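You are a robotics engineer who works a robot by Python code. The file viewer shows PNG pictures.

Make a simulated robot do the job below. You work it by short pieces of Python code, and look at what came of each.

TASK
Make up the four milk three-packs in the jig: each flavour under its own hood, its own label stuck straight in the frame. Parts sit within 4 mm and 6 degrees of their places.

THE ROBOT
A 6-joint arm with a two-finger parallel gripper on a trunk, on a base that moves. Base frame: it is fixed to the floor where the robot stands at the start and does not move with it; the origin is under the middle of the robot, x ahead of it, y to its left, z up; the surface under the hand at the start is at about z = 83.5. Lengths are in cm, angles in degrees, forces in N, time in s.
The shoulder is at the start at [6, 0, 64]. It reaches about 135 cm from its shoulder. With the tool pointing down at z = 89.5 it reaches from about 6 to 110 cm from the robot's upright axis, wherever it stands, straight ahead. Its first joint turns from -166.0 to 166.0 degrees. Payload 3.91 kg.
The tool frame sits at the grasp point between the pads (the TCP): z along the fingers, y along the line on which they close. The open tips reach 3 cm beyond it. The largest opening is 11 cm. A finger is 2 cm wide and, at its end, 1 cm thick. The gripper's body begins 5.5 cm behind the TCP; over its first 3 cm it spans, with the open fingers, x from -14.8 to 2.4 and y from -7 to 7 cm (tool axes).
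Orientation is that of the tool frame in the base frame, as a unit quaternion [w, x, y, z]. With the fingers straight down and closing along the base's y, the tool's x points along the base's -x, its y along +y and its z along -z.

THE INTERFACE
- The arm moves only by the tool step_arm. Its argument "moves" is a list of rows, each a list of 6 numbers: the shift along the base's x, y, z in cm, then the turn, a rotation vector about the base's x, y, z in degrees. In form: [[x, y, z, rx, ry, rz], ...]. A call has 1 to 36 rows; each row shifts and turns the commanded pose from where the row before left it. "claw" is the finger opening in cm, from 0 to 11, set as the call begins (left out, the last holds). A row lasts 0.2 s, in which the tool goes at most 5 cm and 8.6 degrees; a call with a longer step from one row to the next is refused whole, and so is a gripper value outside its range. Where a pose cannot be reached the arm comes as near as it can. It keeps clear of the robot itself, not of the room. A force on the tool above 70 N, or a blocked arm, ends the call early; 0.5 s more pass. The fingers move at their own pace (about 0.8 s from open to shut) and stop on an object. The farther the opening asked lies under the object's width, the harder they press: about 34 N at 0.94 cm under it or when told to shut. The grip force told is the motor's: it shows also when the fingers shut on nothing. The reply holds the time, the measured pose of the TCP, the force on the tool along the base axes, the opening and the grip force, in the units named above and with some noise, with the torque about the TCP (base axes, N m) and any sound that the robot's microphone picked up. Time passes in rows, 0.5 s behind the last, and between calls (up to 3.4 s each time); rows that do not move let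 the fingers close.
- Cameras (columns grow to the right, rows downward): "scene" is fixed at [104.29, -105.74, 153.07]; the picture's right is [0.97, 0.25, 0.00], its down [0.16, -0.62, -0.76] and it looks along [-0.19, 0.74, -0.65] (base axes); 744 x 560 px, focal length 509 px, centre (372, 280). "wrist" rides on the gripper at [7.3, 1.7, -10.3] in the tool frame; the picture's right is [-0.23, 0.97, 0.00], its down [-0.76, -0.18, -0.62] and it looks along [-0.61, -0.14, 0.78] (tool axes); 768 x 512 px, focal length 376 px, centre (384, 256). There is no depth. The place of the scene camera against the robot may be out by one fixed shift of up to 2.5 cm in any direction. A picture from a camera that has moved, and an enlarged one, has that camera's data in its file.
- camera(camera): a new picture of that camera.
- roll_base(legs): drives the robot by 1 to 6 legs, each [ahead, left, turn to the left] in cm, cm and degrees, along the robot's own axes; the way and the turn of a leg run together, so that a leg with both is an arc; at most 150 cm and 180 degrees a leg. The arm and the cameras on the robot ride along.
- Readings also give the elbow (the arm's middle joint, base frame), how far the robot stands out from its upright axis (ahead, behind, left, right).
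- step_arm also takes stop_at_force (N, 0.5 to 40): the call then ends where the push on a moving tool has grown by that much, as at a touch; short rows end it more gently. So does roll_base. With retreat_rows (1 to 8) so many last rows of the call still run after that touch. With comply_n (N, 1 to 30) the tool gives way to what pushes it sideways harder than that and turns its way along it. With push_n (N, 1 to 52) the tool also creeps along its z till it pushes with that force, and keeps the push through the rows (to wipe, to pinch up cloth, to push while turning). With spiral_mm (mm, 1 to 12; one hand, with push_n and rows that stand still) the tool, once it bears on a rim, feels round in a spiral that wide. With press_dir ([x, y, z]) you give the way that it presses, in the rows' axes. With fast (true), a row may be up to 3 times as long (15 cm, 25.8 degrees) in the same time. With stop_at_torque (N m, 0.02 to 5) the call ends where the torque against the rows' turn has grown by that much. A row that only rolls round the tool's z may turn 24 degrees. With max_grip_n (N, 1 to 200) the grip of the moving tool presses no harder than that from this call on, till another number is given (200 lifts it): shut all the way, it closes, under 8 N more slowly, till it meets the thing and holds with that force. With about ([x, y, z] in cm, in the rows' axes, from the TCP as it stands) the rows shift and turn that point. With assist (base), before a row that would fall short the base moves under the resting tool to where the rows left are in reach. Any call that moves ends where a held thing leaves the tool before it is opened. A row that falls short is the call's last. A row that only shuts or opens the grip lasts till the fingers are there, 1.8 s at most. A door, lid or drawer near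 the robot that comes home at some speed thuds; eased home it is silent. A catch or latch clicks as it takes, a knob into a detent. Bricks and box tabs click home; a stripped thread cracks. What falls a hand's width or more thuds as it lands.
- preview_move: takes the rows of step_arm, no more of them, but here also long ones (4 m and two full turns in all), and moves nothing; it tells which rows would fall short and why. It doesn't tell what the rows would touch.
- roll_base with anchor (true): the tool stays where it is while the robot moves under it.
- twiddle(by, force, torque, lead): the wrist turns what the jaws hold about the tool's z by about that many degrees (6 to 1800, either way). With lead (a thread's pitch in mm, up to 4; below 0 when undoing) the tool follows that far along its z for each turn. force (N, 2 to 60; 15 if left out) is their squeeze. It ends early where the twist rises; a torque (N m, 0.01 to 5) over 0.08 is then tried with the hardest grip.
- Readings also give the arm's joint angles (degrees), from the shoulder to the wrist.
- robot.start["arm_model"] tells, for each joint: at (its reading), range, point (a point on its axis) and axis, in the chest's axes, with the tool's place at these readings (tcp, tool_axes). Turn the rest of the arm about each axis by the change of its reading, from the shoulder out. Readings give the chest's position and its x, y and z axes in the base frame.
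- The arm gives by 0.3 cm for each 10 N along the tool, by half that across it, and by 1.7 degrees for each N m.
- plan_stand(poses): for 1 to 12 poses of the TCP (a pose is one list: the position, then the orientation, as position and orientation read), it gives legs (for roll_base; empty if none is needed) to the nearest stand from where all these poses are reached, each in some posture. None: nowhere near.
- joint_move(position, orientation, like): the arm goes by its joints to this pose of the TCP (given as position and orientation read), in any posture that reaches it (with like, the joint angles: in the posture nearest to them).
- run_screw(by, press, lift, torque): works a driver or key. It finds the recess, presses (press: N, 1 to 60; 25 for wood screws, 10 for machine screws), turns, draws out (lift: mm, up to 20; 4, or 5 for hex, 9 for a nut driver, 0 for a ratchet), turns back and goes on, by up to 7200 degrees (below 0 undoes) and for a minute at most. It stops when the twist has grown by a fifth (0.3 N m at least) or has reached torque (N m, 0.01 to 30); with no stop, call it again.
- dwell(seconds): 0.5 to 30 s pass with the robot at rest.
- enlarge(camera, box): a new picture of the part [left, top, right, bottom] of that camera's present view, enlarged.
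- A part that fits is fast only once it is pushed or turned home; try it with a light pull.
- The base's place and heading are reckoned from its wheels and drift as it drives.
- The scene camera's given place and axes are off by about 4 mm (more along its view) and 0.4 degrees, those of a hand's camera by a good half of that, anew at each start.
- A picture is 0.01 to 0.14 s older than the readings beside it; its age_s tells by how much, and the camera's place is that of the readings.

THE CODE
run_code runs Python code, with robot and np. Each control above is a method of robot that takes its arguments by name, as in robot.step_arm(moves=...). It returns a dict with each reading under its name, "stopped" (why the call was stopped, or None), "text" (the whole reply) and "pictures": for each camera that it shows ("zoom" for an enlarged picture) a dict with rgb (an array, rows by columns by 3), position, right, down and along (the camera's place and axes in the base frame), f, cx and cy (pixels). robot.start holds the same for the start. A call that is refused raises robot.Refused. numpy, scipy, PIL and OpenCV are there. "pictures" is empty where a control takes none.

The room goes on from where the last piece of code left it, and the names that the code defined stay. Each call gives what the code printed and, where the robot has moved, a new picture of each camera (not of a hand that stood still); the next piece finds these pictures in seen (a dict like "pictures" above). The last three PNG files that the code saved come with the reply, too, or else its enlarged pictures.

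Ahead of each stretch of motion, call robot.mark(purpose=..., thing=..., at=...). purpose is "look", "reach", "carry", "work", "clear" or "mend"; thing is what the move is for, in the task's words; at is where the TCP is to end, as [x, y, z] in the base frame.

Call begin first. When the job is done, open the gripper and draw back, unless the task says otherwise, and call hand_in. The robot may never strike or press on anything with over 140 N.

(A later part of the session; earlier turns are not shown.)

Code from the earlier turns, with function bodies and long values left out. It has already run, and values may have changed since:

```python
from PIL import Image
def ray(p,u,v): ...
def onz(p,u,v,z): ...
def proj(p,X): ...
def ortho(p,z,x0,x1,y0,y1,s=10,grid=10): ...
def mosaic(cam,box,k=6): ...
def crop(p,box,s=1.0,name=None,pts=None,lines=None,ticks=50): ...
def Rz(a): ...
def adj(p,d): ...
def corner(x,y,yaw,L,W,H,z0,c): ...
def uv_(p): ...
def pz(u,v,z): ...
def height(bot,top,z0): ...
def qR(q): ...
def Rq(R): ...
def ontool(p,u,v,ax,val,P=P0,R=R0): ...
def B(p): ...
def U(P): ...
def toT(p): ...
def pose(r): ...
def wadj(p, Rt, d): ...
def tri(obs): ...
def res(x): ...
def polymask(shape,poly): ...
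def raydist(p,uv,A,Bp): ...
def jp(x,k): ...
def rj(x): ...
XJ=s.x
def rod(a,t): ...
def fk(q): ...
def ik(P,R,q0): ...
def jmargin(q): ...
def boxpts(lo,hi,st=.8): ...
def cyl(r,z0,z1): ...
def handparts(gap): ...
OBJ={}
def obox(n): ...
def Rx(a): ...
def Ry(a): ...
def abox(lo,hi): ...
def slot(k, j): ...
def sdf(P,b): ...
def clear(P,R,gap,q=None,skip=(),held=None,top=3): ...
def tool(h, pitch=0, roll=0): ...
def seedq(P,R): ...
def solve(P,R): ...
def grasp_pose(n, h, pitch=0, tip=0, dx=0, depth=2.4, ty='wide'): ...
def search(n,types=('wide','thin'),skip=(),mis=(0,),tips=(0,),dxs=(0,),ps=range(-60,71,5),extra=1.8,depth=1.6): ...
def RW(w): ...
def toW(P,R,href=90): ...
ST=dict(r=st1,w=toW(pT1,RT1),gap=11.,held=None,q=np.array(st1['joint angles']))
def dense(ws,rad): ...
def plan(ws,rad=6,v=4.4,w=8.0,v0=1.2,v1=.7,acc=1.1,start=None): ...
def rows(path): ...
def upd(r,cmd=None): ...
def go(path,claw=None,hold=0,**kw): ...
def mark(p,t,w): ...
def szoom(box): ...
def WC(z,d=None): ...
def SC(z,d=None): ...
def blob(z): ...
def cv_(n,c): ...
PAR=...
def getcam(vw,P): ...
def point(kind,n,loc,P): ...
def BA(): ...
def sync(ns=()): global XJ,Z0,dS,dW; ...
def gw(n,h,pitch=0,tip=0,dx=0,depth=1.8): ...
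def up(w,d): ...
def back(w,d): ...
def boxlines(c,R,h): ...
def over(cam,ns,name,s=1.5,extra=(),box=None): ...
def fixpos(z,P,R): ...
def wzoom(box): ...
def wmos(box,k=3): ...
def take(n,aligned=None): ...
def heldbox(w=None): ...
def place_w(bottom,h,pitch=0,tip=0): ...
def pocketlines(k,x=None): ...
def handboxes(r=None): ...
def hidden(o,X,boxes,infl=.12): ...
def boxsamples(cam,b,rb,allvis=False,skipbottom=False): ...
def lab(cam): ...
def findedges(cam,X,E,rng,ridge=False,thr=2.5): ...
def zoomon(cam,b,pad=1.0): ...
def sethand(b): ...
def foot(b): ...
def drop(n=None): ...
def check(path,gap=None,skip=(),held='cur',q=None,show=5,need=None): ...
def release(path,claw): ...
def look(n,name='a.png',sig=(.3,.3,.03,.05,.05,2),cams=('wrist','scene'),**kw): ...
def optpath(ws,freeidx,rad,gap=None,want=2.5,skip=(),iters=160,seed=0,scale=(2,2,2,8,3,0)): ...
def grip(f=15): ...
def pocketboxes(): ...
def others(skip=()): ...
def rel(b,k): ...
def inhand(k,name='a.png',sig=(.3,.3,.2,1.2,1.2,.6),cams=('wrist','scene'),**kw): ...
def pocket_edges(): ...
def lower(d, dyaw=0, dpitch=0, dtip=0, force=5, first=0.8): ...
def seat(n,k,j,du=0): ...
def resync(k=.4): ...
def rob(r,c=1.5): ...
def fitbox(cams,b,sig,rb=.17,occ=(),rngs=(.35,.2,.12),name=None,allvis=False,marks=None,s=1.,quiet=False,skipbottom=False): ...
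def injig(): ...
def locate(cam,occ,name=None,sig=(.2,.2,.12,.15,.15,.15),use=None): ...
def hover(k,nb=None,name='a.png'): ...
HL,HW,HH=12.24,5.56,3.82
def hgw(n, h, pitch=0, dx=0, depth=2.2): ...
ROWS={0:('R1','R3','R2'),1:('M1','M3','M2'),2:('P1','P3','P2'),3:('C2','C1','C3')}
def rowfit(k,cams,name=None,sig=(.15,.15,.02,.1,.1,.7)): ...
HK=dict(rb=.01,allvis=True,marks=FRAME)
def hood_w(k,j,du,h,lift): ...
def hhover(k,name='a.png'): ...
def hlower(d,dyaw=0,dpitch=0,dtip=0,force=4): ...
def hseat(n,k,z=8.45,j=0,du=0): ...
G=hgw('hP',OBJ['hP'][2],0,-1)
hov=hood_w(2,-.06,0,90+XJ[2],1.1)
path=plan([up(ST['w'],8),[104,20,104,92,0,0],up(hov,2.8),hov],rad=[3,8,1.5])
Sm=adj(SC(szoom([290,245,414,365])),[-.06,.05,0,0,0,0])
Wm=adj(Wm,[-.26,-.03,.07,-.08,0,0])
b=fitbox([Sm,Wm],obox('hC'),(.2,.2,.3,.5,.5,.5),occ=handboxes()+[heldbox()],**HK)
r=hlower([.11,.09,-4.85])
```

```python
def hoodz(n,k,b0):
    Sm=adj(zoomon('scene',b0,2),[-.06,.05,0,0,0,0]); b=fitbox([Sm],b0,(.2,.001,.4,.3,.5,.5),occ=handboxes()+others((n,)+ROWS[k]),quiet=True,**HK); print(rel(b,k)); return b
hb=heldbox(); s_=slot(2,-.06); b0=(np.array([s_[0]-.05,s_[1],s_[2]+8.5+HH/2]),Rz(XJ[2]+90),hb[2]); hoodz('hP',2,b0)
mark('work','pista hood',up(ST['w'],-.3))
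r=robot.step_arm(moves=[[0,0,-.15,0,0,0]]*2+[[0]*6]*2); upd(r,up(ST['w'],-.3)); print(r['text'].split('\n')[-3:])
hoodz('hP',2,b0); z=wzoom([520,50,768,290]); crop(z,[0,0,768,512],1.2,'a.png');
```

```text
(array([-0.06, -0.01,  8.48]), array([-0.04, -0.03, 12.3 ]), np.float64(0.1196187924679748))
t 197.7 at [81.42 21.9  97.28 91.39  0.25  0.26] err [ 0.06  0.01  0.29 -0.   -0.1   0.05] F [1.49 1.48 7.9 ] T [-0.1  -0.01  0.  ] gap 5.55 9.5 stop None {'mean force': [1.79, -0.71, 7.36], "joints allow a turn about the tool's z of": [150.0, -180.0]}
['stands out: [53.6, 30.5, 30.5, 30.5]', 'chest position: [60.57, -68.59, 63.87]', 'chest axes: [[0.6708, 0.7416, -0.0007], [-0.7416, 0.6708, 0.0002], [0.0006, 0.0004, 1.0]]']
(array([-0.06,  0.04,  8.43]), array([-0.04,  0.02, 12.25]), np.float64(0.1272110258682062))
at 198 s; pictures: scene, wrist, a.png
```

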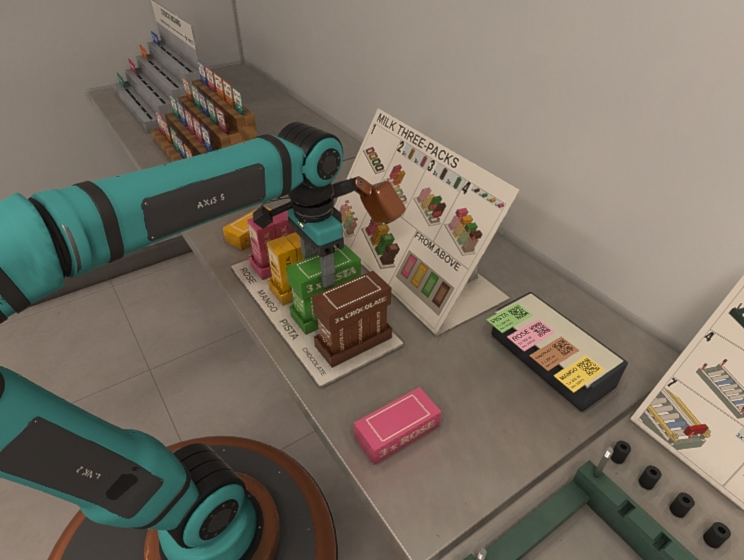

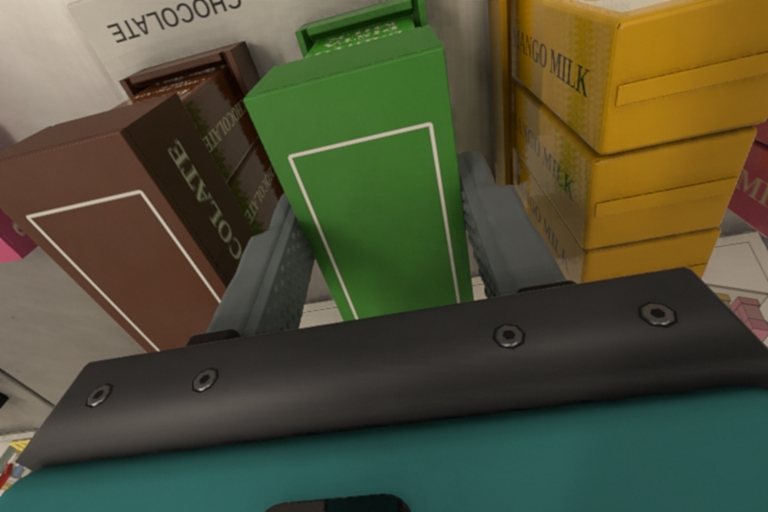

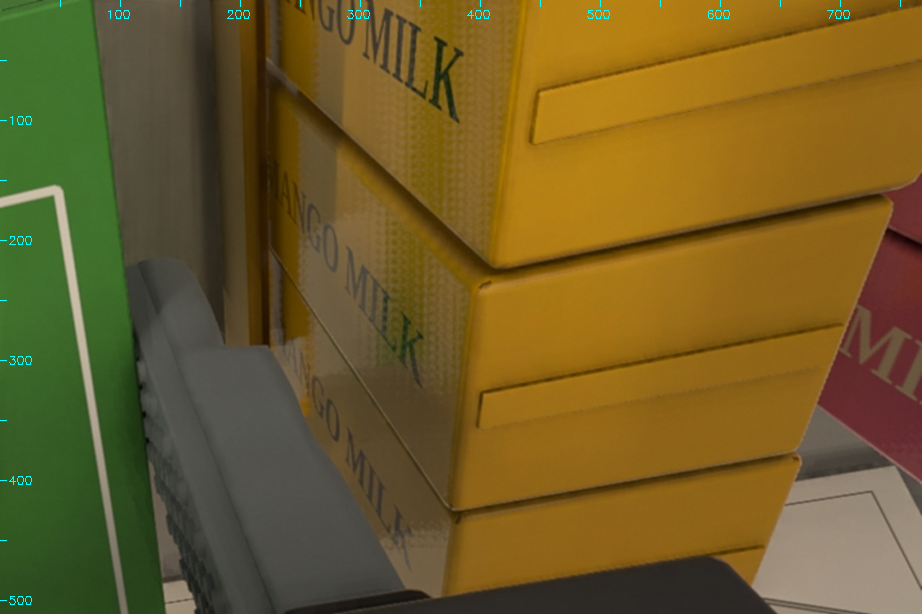

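```python
hseat('hP',2,8.48,-.03,-.05); hseat('hC',3,8.48)
G=hgw('hM',OBJ['hM'][2],0,-1)
path=plan([up(ST['w'],5.8),[49,21,101.5,107,0,0],up(G,5),G],rad=[2,4,2],v1=.5); check(path,gap=7.2,need=.5,show=7)
mark('reach','mango hood',G); r=release(path,7.2); assert not r['stopped']; resync()
r=grip(12); resync(); assert 5.4<r['finger_gap']<5.7
take('hM'); inhand(1,name='b.png',cams=('wrist',),sig=(.5,.3,.15,.2,.3,.3),rngs=(.6,.3,.12),**HK); print(ST['hc'])
Sr=adj(SC(szoom([235,190,359,310])),[-.06,.05,0,0,0,0]); rowfit(1,[Sr]); rowfit(0,[Sr]); over(Sr,ROWS[0]+ROWS[1],'a.png',s=1.3)
```

```text
rows 15 joint margin 26 dq/row 7 q [-54.  -4.   0. 115.   0.  69.  35.] [(0.65, 'hP', 'fing', 1), (0.82, 'hM', 'fing', 14), (1.01, 'P3', 'fing', 1), (1.04, 'P1', 'fing', 1), (1.39, 'table', 'fing', 15), (1.63, 'hC', 'fing', 1), (2.1, 'C1', 'fing', 1)]
t 202.9 at [ 47.96  21.17  87.94 108.84   0.1   -0.06] err [ 0.12  0.11 -0.14  0.02  0.1  -0.06] F [ 0.25  0.77 -0.7 ] T [ 0.    0.01 -0.01] gap 7.28 0.0 stop None {"joints allow a turn about the tool's z of": [130.0, -200.0]}
t 204.5 at [ 47.93  21.14  88.08 108.9    0.22   0.13] err [0.04 0.04 0.06 0.08 0.18 0.15] F [0.22 0.2  0.9 ] T [ 0.01  0.02 -0.02] gap 5.53 10.2 stop None {'mean force': [0.04, 0.17, -0.01], "joints allow a turn about the tool's z of": [130.0, -200.0]}
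in hand [-0.94  0.    2.71]
fit [-0.1   0.    0.17  0.1  -0.11 -0.13] n [45, 28] med mm 0.06 inl 1.00
held foot, top, yaw in pocket axes [-24.09  -0.62  -0.58] [-24.07  -0.63   3.24] 17.687220343299174
[-0.85  0.    2.54]
M1 [-0.11 -3.74 11.9 ] 0.0010726358062100871 was [-0.  -3.8 11.9]
M3 [ 0.02  0.07 11.9 ] 0.06855599288582681 was [-0.    0.07 11.9 ]
M2 [-0.11  3.93 11.9 ] 0.006043779506363478 was [-0.1  3.9 11.9]
R1 [-0.08 -3.69 11.9 ] -0.02677573169544445 was [-0.   -3.83 11.9 ]
R3 [-0.11  0.02 11.9 ] 0.02181009371748388 was [-0.    0.02 11.9 ]
R2 [-0.12  3.93 11.9 ] 0.11473031125417776 was [-0.05  3.9  11.9 ]
at 204 s; pictures: scene, wrist, b.png, a.png
```

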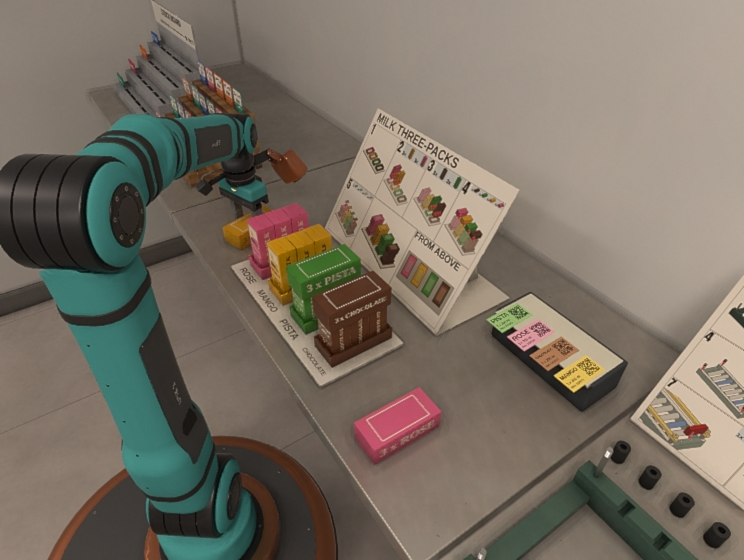

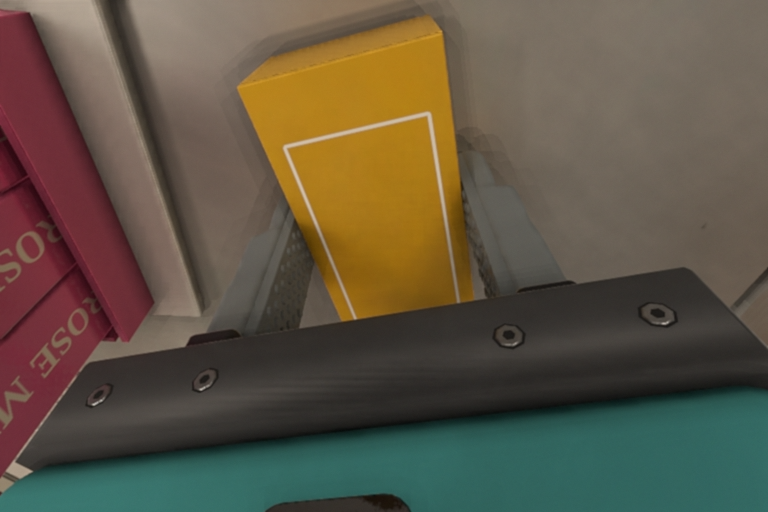

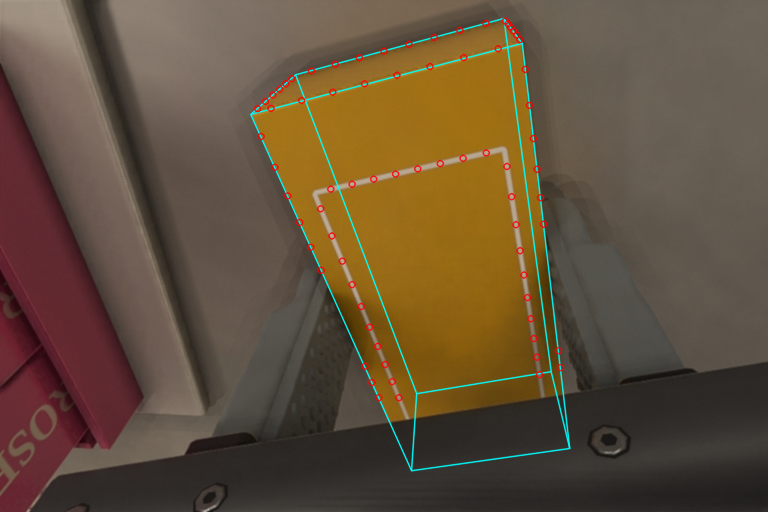

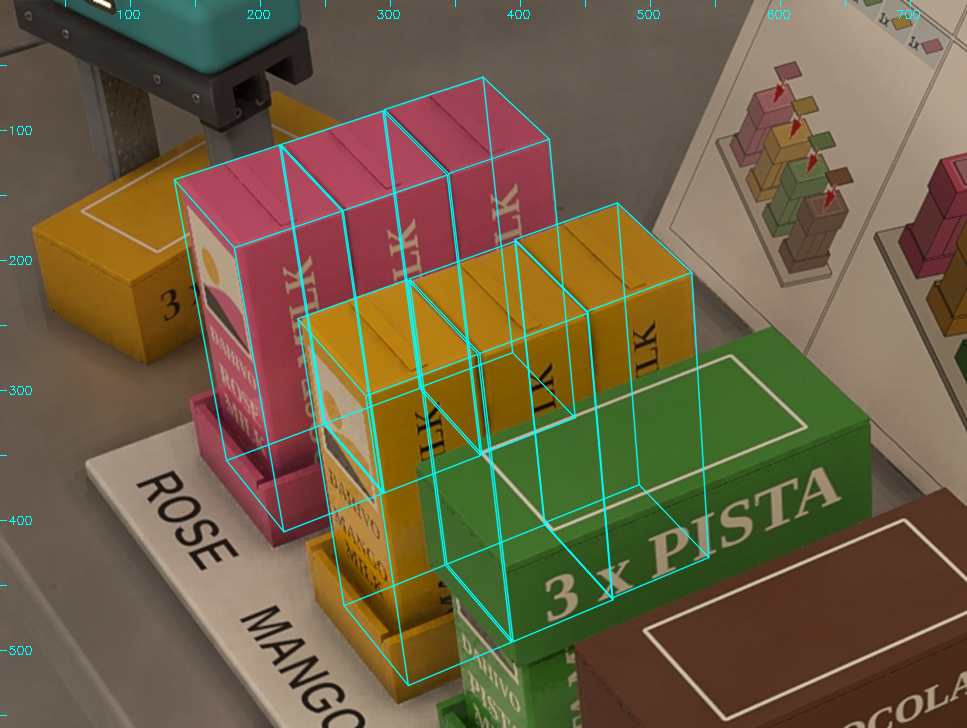

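```python
for n,k,j,du in (('M1',1,-3.74,-.06),('M3',1,.08,.04),('M2',1,3.91,-.08),('R1',0,-3.72,-.04),('R3',0,.08,-.05),('R2',0,3.91,-.08)): seat(n,k,j,du)
hov=hood_w(1,.09,.15,90+XJ[2],1.1); print(hov)
path=plan([up(ST['w'],16)+[2,0,0,-8,0,0],up(hov,2.6),hov],rad=[5,1.5]); check(path,skip=('table',),show=7,need=1.)
mark('carry','mango hood',up(hov,-4.5)); r=go(path); resync(); b=hhover(1)
```

```text
[ 71.87  22.28 101.67  91.22  -0.    -0.1 ]
rows 12 joint margin 26 dq/row 5 q [-30. -21.   0. 115.  -0.  86.  29.] [(2.56, 'M1', 'fing', 12), (2.56, 'M3', 'fing', 12), (3.11, 'M2', 'fing', 12), (3.51, 'hP', 'fing', 12), (4.03, 'P3', 'fing', 12), (4.07, 'P1', 'fing', 12), (4.37, 'P2', 'fing', 12)]
t 207.7 at [ 72.01  22.38 101.8   90.77   0.15   0.06] err [ 0.14  0.1   0.13 -0.44  0.15  0.16] F [0.47 0.83 0.3 ] T [ 0.01  0.01 -0.03] gap 5.53 9.9 stop None {"joints allow a turn about the tool's z of": [140.0, -200.0]}
locate [-0.11 -0.07 -0.02 -0.15 -0.01 -0.05] 133 med mm 0.19
wrist foot [0.2  0.12 1.23] yaw -0.43 lean u,v deg [ 0.17 -0.11]
scene foot [0.36 0.1  1.27] yaw -0.47 lean u,v deg [ 0.32 -0.26]
fit [ 0.02 -0.01 -0.05  0.17 -0.17 -0.04] n [42, 27, 80, 30] med mm 0.20 inl 0.92
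both  foot [0.21 0.14 1.18] yaw -0.47 lean u,v deg [ 0.34 -0.28]
M1 [-0.07 -3.76 11.9 ] 0.011303862599426395 was [-0.06 -3.74 11.9 ]
M3 not seen
M2 [-0.1   3.92 11.9 ] 0.015957385112500333 was [-0.08  3.91 11.9 ]
at 208 s; pictures: scene, wrist, a.png
```

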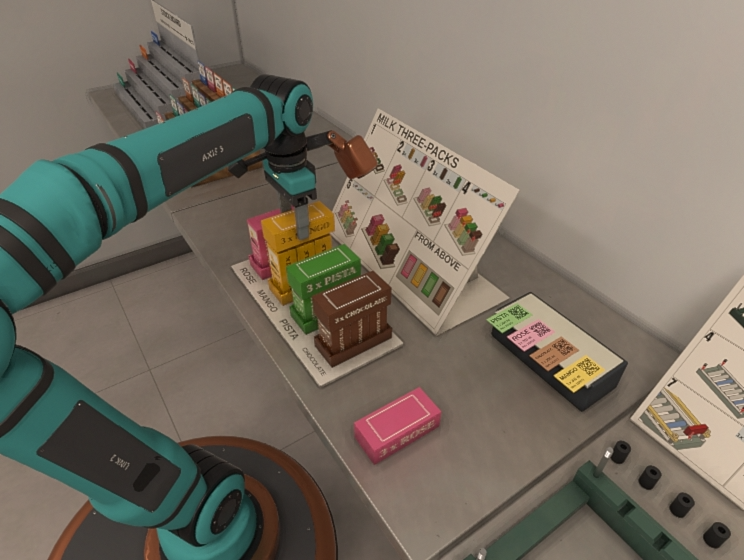

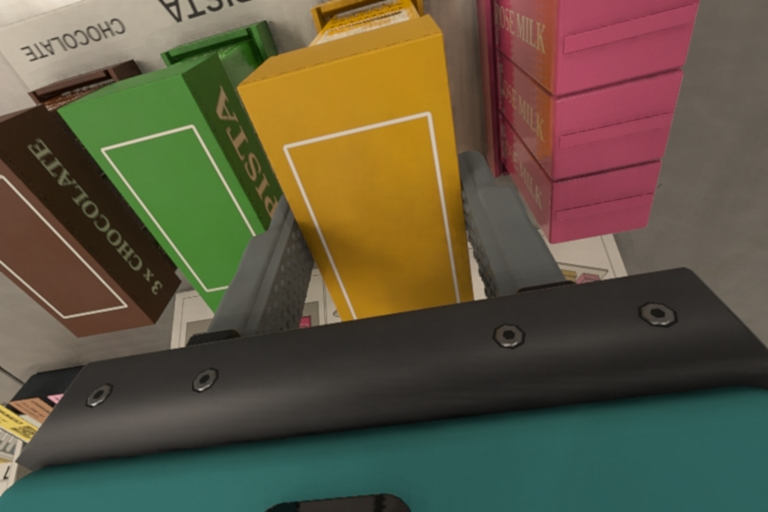

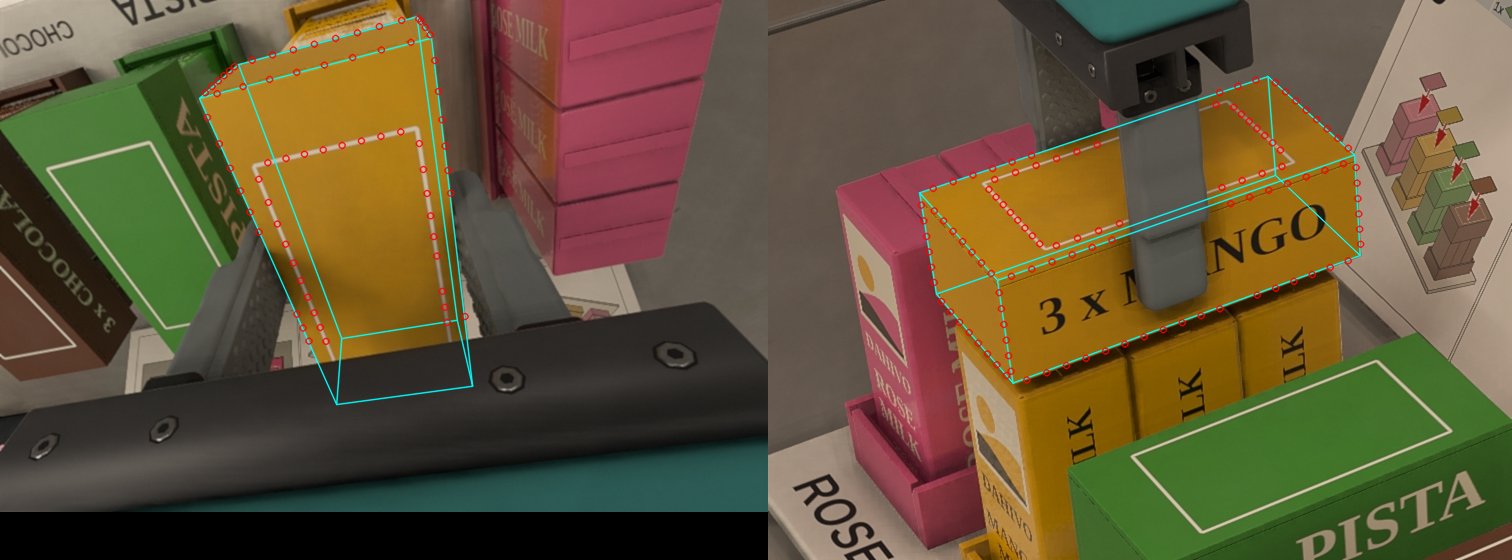

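```python
r=hlower([-.26,-.04,-4.75],dyaw=.45); resync(1 if r['stopped'] else .4)
s_=slot(1,.09); b0=(np.array([s_[0]-.05,s_[1],s_[2]+8.5+HH/2]),Rz(XJ[2]+90),heldbox()[2]); b=hoodz('hM',1,b0); Image.fromarray(np.zeros((4,4,3),'uint8')).save('a.png')
```

```text
t 209.2 at [ 71.63  22.26 100.44  91.44   0.01  -0.26] err None F [ 0.53 -0.74  0.7 ] T [-0.04 -0.03  0.  ] gap 5.53 9.9 stop stopped in row 3: the force on the tool changed by as much as was asked; the commanded pose now lies on the row's line, as far along as the tool got {"joints allow a turn about the tool's z of": [140.0, -200.0], 'stopped in row 3': "the force on the tool changed by as much as was asked; the commanded pose now lies on the row's line, as far along as the tool got"}
left to go [ 0.04  0.02 -3.47]
(array([-0.09,  0.25,  8.17]), array([-0.01,  0.2 , 11.98]), np.float64(-0.7049993236569208))
at 209 s; pictures: scene, wrist
```

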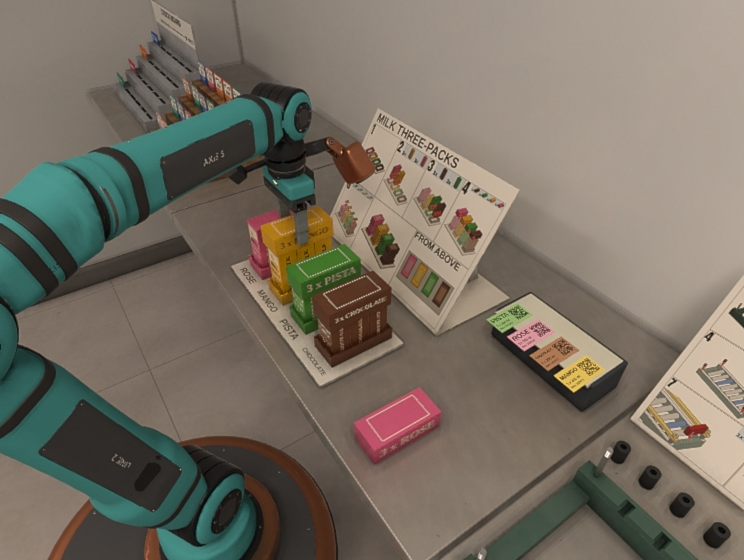

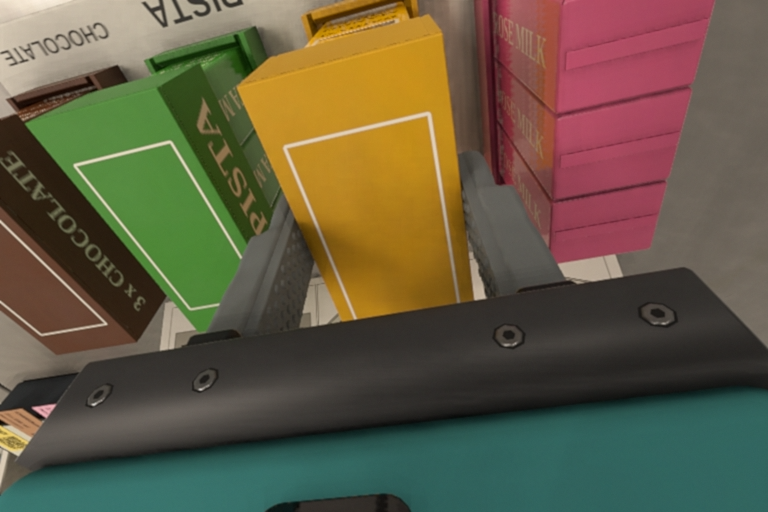

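```python
b=hhover(1,name='b.png')
zs=szoom([262,195,346,270]); crop(zs,[0,0,744,560],1.6,'a.png'); zw=wzoom([225,0,465,130]); crop(zw,[0,0,768,512],1.3,'c.png'); print(U(ST['r']['ft_torque']))
```

```text
locate [-0.1  -0.09  0.01 -0.09  0.03 -0.01] 109 med mm 0.13
wrist foot [-0.2  -0.02 -0.11] yaw 0.15 lean u,v deg [-0.08  0.14]
scene foot [-0.11  0.   -0.07] yaw 0.06 lean u,v deg [ 0.13 -0.24]
fit [ 0.03 -0.   -0.    0.21 -0.43 -0.07] n [41, 27, 72, 30] med mm 0.19 inl 0.97
both  foot [-0.2   0.02 -0.12] yaw 0.08 lean u,v deg [ 0.14 -0.29]
M1 [-0.07 -3.76 11.9 ] 0.010700435500332617 was [-0.06 -3.74 11.9 ]
M3 not seen
M2 [-0.08  3.9  11.9 ] -0.0036825544112062403 was [-0.08  3.91 11.9 ]
[-0.04 -0.03  0.  ]
at 209 s; pictures: b.png, a.png, c.png
```

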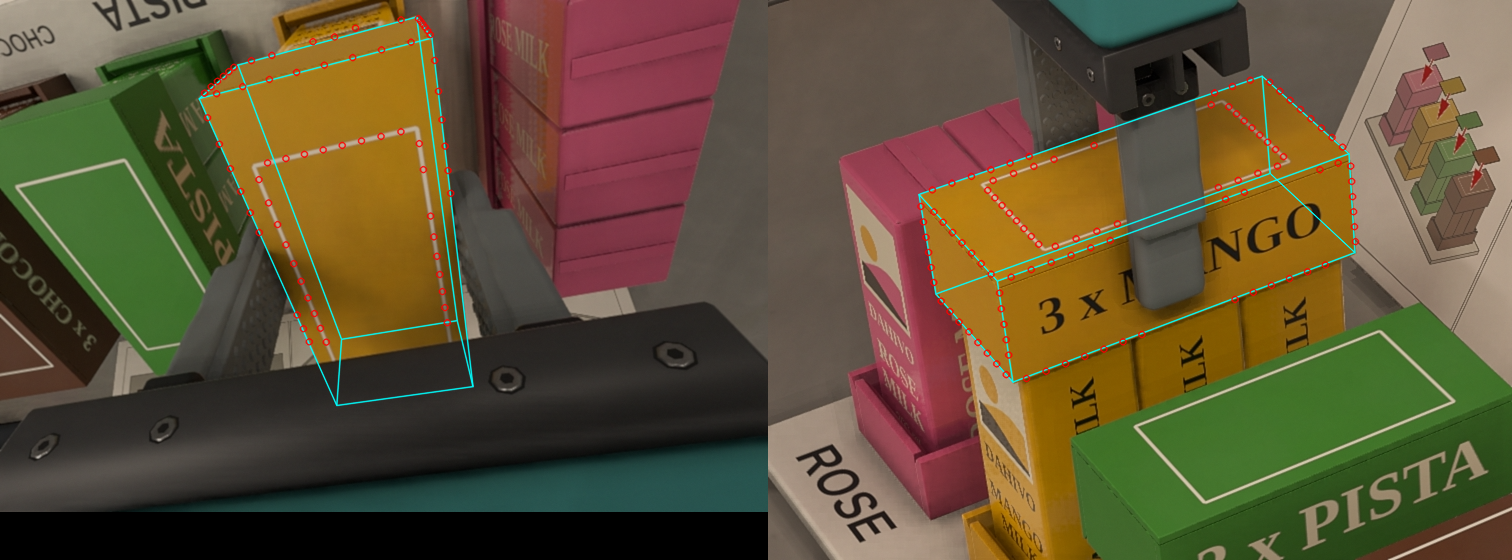

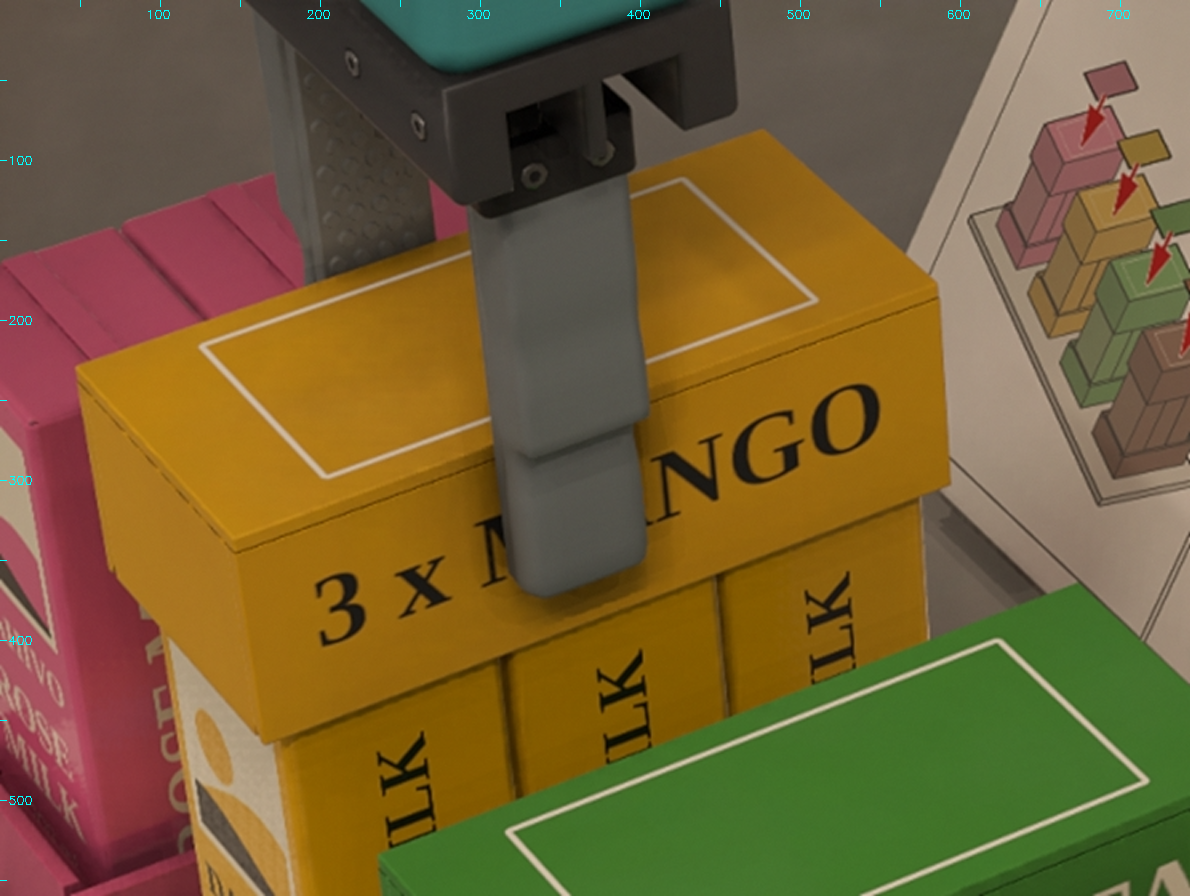

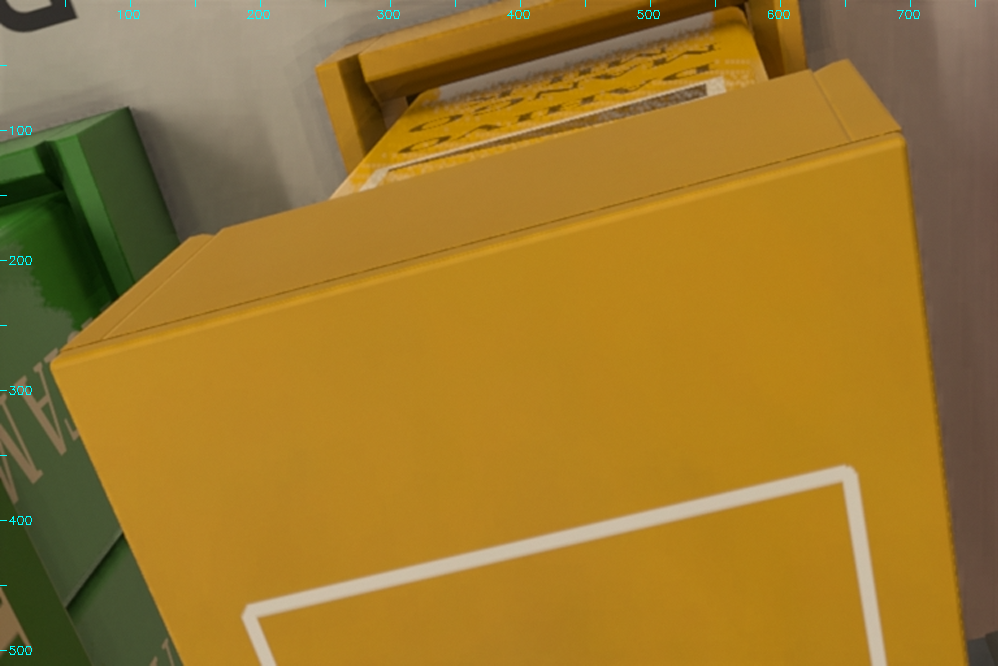

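```python
w0=ST['w']; d=Rz(XJ[2])@np.array([.17,.05,0]); a=w0+np.r_[d,0,0,0]+[0,0,.15,0,0,0]; e=a.copy(); e[2]=w0[2]-3.45
mark('mend','mango hood',e)
path=np.r_[[w0,a],plan([e],v=1.,v0=.25,v1=.3,acc=.4,start=a)[1:]]
r=go(path,stop_at_force=7); print('left',e[:3]-ST['m'][:3]); resync(1 if r['stopped'] else .4)
b=hoodz('hM',1,heldbox()); Image.fromarray(np.zeros((4,4,3),'uint8')).save('a.png')
```

```text
t 211.3 at [71.76 22.35 97.24 91.44  0.01 -0.26] err [-0.04  0.03  0.25  0.    0.    0.  ] F [0.58 0.25 4.5 ] T [-0.04 -0.03  0.  ] gap 5.53 10.2 stop None {"joints allow a turn about the tool's z of": [140.0, -200.0]}
left [ 0.04 -0.03 -0.25]
(array([0.02, 0.1 , 8.58]), array([ 0.03,  0.09, 12.4 ]), np.float64(0.3648352121632854))
at 211 s; pictures: scene, wrist
```

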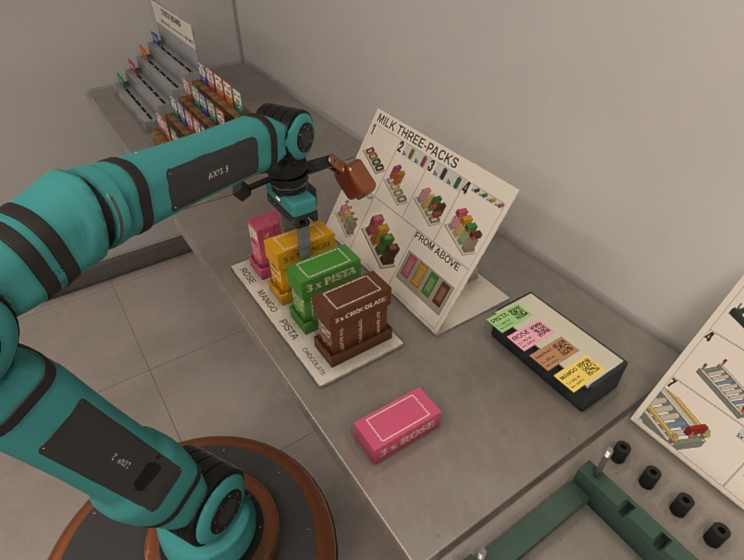

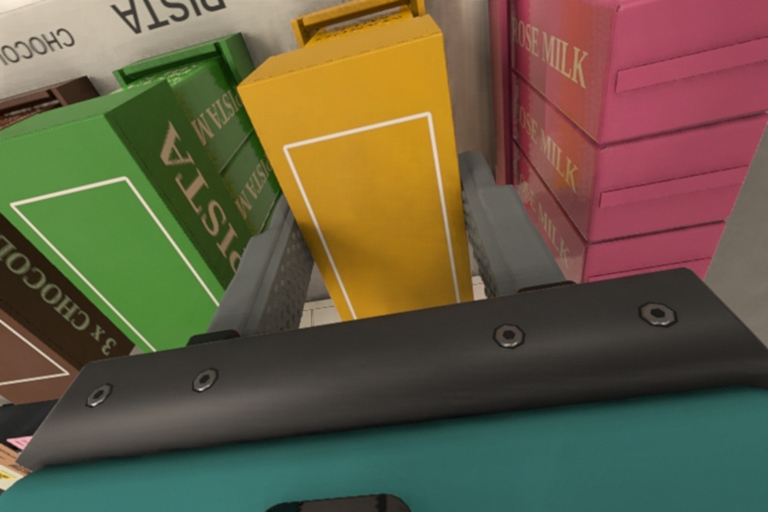

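```python
hseat('hM',1,8.48,.09,-.04); ST['w'][2]=97.02
G=hgw('hR',OBJ['hR'][2],0,-1)
path=plan([up(ST['w'],6.),[109,19,101.5,90,0,0],up(G,5),G],rad=[2,4,2],v1=.5); check(path,gap=7.2,need=.5,show=7)
mark('reach','rose hood',G); r=release(path,7.2); assert not r['stopped']; resync()
r=grip(12); resync(); assert 5.4<r['finger_gap']<5.7
take('hR'); inhand(0,name='b.png',cams=('wrist',),sig=(.5,.3,.15,.2,.3,.3),rngs=(.6,.3,.12),**HK); print(ST['hc'])
hov=hood_w(0,.1,.05,90+XJ[2],1.); print(hov)
path=plan([up(ST['w'],16.5)+[-2,0,0,0,0,0],up(hov,2.8),hov],rad=[5,1.5]); check(path,skip=('table',),show=7,need=1.)
mark('carry','rose hood',up(hov,-4.5)); r=go(path); resync(); b=hhover(0)
```

```text
rows 16 joint margin 17 dq/row 8 q [ 33. -23.   0. 130.   0.  73. -33.] [(0.7, 'hM', 'fing', 1), (0.82, 'hR', 'fing', 15), (1.06, 'M1', 'fing', 1), (1.16, 'M3', 'fing', 1), (1.39, 'table', 'fing', 16), (1.66, 'hP', 'fing', 1), (2.03, 'M2', 'fing', 1)]
t 216.1 at [110.09  18.65  88.18  90.41  -0.16   0.2 ] err [ 0.01  0.11  0.1   0.47 -0.16  0.2 ] F [-0.77  0.25 -0.7 ] T [-0.02 -0.02 -0.02] gap 7.26 0.1 stop None {"joints allow a turn about the tool's z of": [200.0, -130.0]}
t 217.7 at [110.11  18.66  88.19  90.05  -0.31   0.14] err [ 0.03  0.07  0.07 -0.08 -0.25  0.06] F [ 0.24 -0.86  0.1 ] T [-0.   -0.03  0.03] gap 5.56 10.2 stop None {'mean force': [0.14, 0.09, 0.34], "joints allow a turn about the tool's z of": [200.0, -130.0]}
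in hand [-0.89  0.    2.82]
fit [ 0.22  0.03  0.14  0.07 -0.03 -0.1 ] n [44, 26] med mm 0.06 inl 1.00
held foot, top, yaw in pocket axes [47.79 -4.02 -0.61] [47.81 -4.01  3.21] -1.1376772684955938
[-1.11  0.03  2.68]
[ 62.3   21.86 101.7   91.19  -0.2   -0.07]
rows 18 joint margin 18 dq/row 8 q [-41. -16.   0. 111.   0.  85.  40.] [(1.0, 'R1', 'held', 18), (1.0, 'R2', 'held', 18), (1.0, 'R3', 'held', 18), (3.41, 'hM', 'held', 15), (3.44, 'hP', 'held', 12), (3.47, 'hC', 'held', 10), (3.81, 'M1', 'held', 15)]
t 221.7 at [ 62.26  21.94 101.52  91.03  -0.41  -0.07] err [-0.04  0.08 -0.18 -0.16 -0.21  0.  ] F [ 0.59 -0.81 -0.1 ] T [-0.02  0.01  0.01] gap 5.56 10.7 stop None {"joints allow a turn about the tool's z of": [130.0, -210.0]}
locate [-0.26 -0.05  0.09 -0.17 -0.04 -0.06] 99 med mm 0.17
wrist foot [-0.2   0.13  0.92] yaw -0.19 lean u,v deg [-0.02  0.24]
scene foot [-0.09  0.14  0.97] yaw -0.22 lean u,v deg [0.18 0.03]
fit [ 0.02 -0.   -0.01  0.3  -0.26 -0.04] n [45, 25, 78, 29] med mm 0.18 inl 0.94
both  foot [-0.2   0.16  0.91] yaw -0.24 lean u,v deg [ 0.27 -0.02]
R1 [-0.03 -3.69 11.9 ] -0.01625171605377318 was [-0.04 -3.72 11.9 ]
R3 not seen
R2 [-0.1   3.92 11.9 ] 0.016135480121654666 was [-0.08  3.91 11.9 ]
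at 222 s; pictures: scene, wrist, b.png, a.png
```

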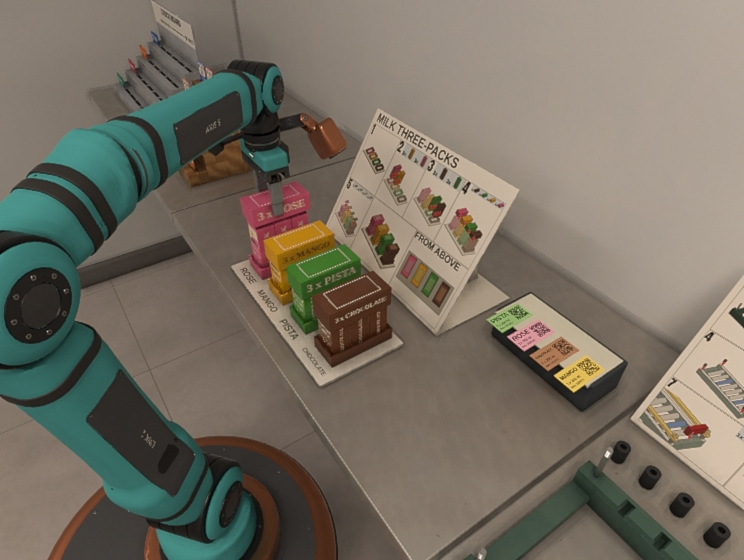

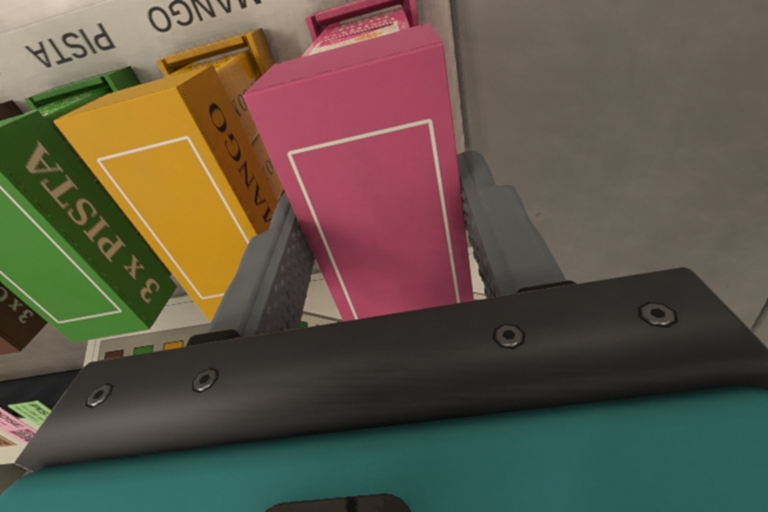

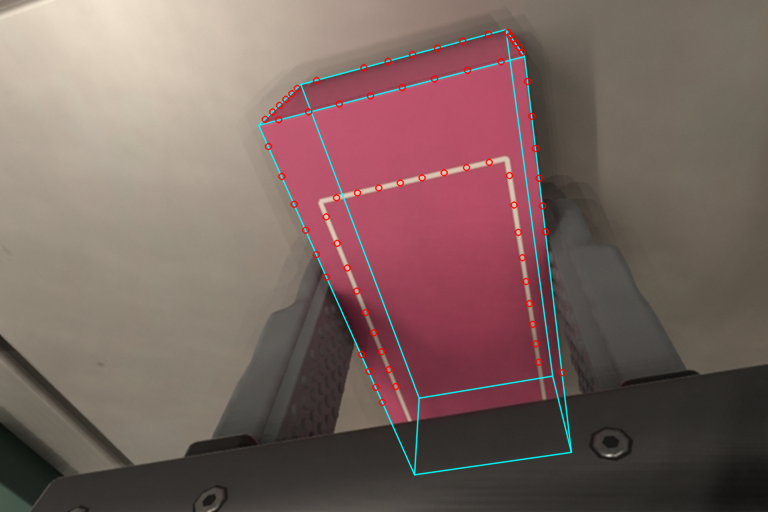

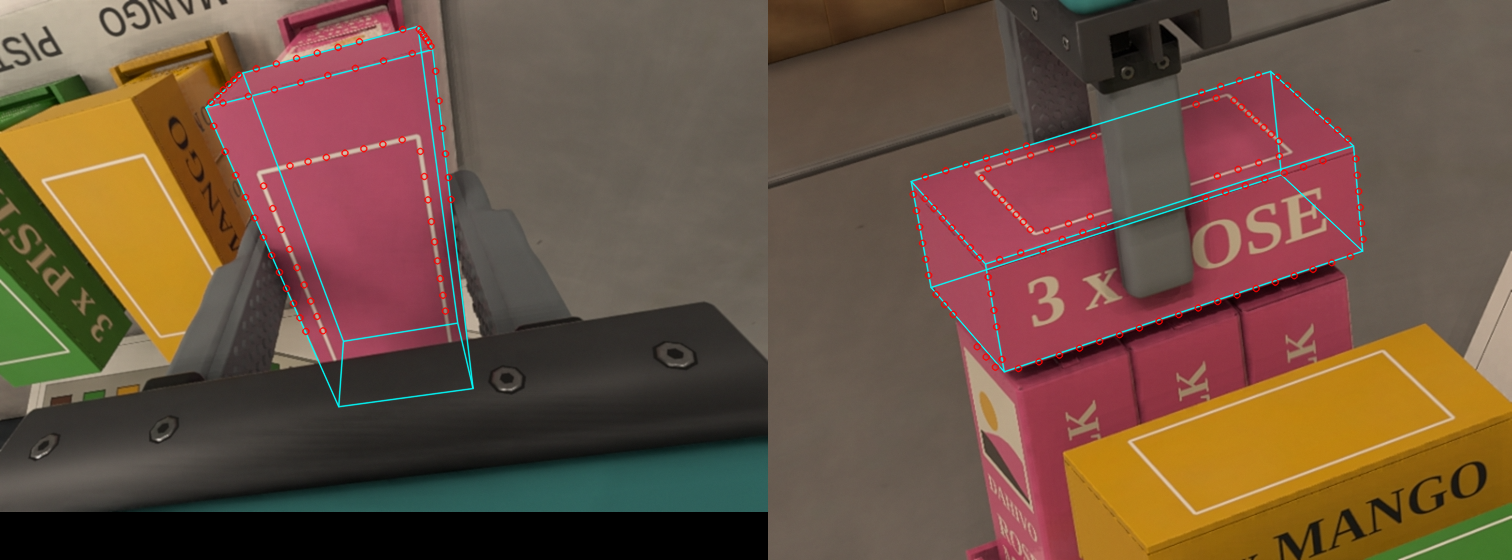

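```python
r=hlower([.11,-.02,-4.5],dyaw=.15,force=7); resync(1 if r['stopped'] else .4)
b=hoodz('hR',0,heldbox())
zs=szoom([478,283,622,400]); crop(zs,[0,0,744,560],1.6,'a.png');
```

```text
t 223.9 at [62.36 21.85 97.38 91.03 -0.36  0.04] err [-0.04 -0.03  0.25 -0.25 -0.08  0.1 ] F [-0.    1.35  4.1 ] T [-0.06  0.02  0.  ] gap 5.56 10.5 stop None {"joints allow a turn about the tool's z of": [130.0, -210.0]}
left to go [ 0.04  0.03 -0.25]
(array([0.14, 0.08, 8.64]), array([ 0.15,  0.08, 12.46]), np.float64(-0.02296772472575981))
at 224 s; pictures: scene, wrist, a.png
```

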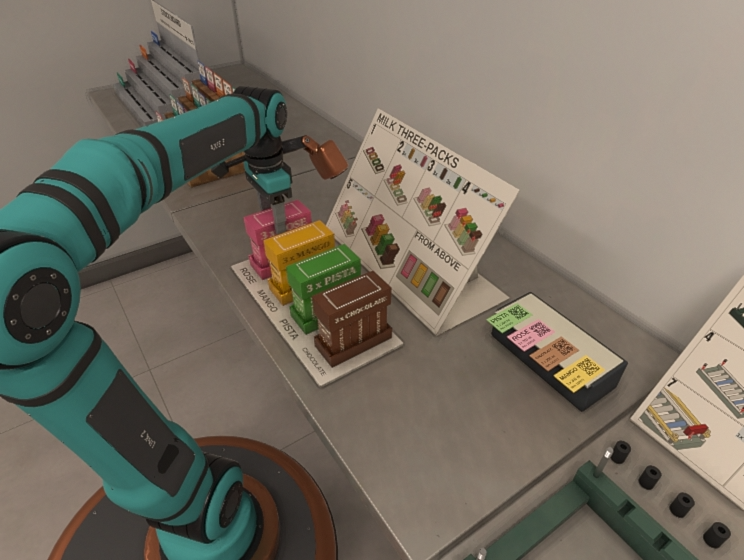

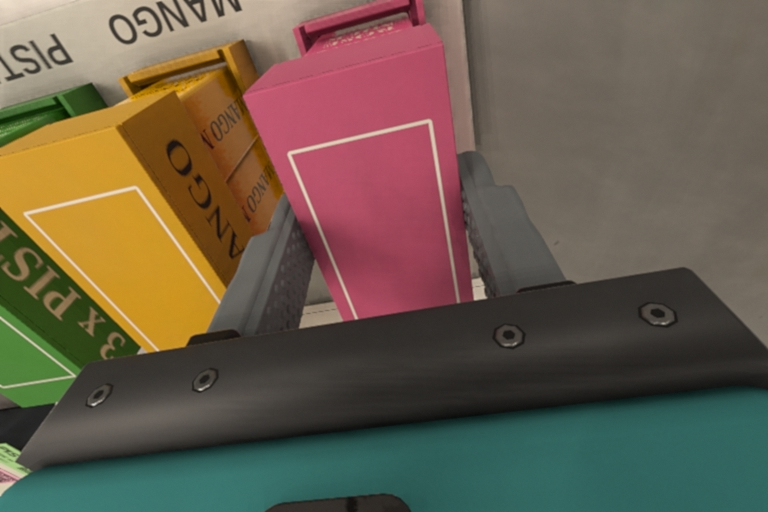

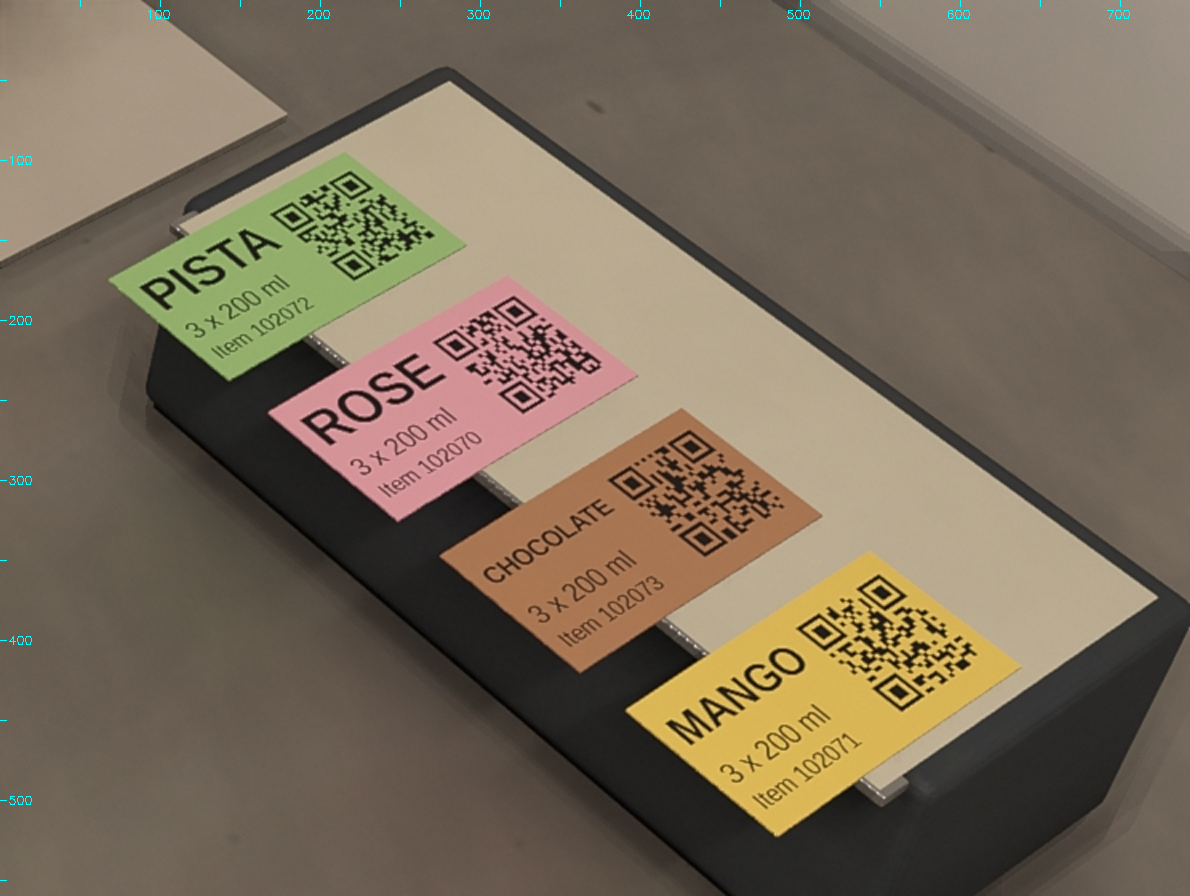

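```python
hseat('hR',0,8.48,.1,-.04); ST['w'][2]=97.15
for i in range(8): print(PAR['f%d'%i])
zl=np.mean([PAR['f%d'%i][2] for i in range(8)]); print('label z',zl)
LL,LW=7.6,3.8; LB={}
Sz=SC(zs)
for n,cs in {'lP':((108,279),(229,382),(468,245),(345,151)),'lR':((267,412),(398,523),(638,376),(507,276)),'lC':((439,555),(581,673),(823,516),(682,407)),'lM':((624,711),(777,838),(1023,667),(870,549))}.items():
    Q=np.array([onz(Sz,c[0]/1.6,c[1]/1.6,zl) for c in cs]); c=Q.mean(0); e=(Q[2]+Q[3]-Q[0]-Q[1])/2
    LB[n]=(c,Rz(np.degrees(np.arctan2(e[1],e[0]))),np.array([LL/2,LW/2,.015])); print(n,c,np.degrees(np.arctan2(e[1],e[0])),np.linalg.norm(e),np.linalg.norm((Q[1]+Q[2]-Q[0]-Q[3])/2))
print('peel edge',[onz(Sz,c[0]/1.6,c[1]/1.6,zl) for c in ((172,226),(880,793),(312,334),(668,620))])
z=szoom([540,345,620,400]); crop(z,[150,100,744,560],2,'a.png');
```

```text
[118.74  43.04  90.34]
[122.56  43.04  90.37]
[122.41  50.69  90.41]
[118.63  50.59  90.46]
[113.75  42.93  90.41]
[117.55  43.01  90.34]
[112.58  42.88  90.34]
[103.61  50.31  90.47]
label z 90.39229512216617
lP [105.57  46.59  90.39] 91.43695474736128 7.707640204836855 3.862189854810656
lR [110.59  46.65  90.39] 91.30471685733832 7.675187792567937 3.8490375258762737
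lC [115.58  46.76  90.39] 91.26283756278465 7.684218874240459 3.8484951253029687
lM [120.6   46.84  90.39] 91.30412797662281 7.747875204214372 3.8439137778730923
peel edge [array([103.23,  45.18,  90.39]), array([122.98,  45.62,  90.39]), array([107.53,  45.37,  90.39]), array([117.6 ,  45.57,  90.39])]
at 224 s; pictures: a.png
```

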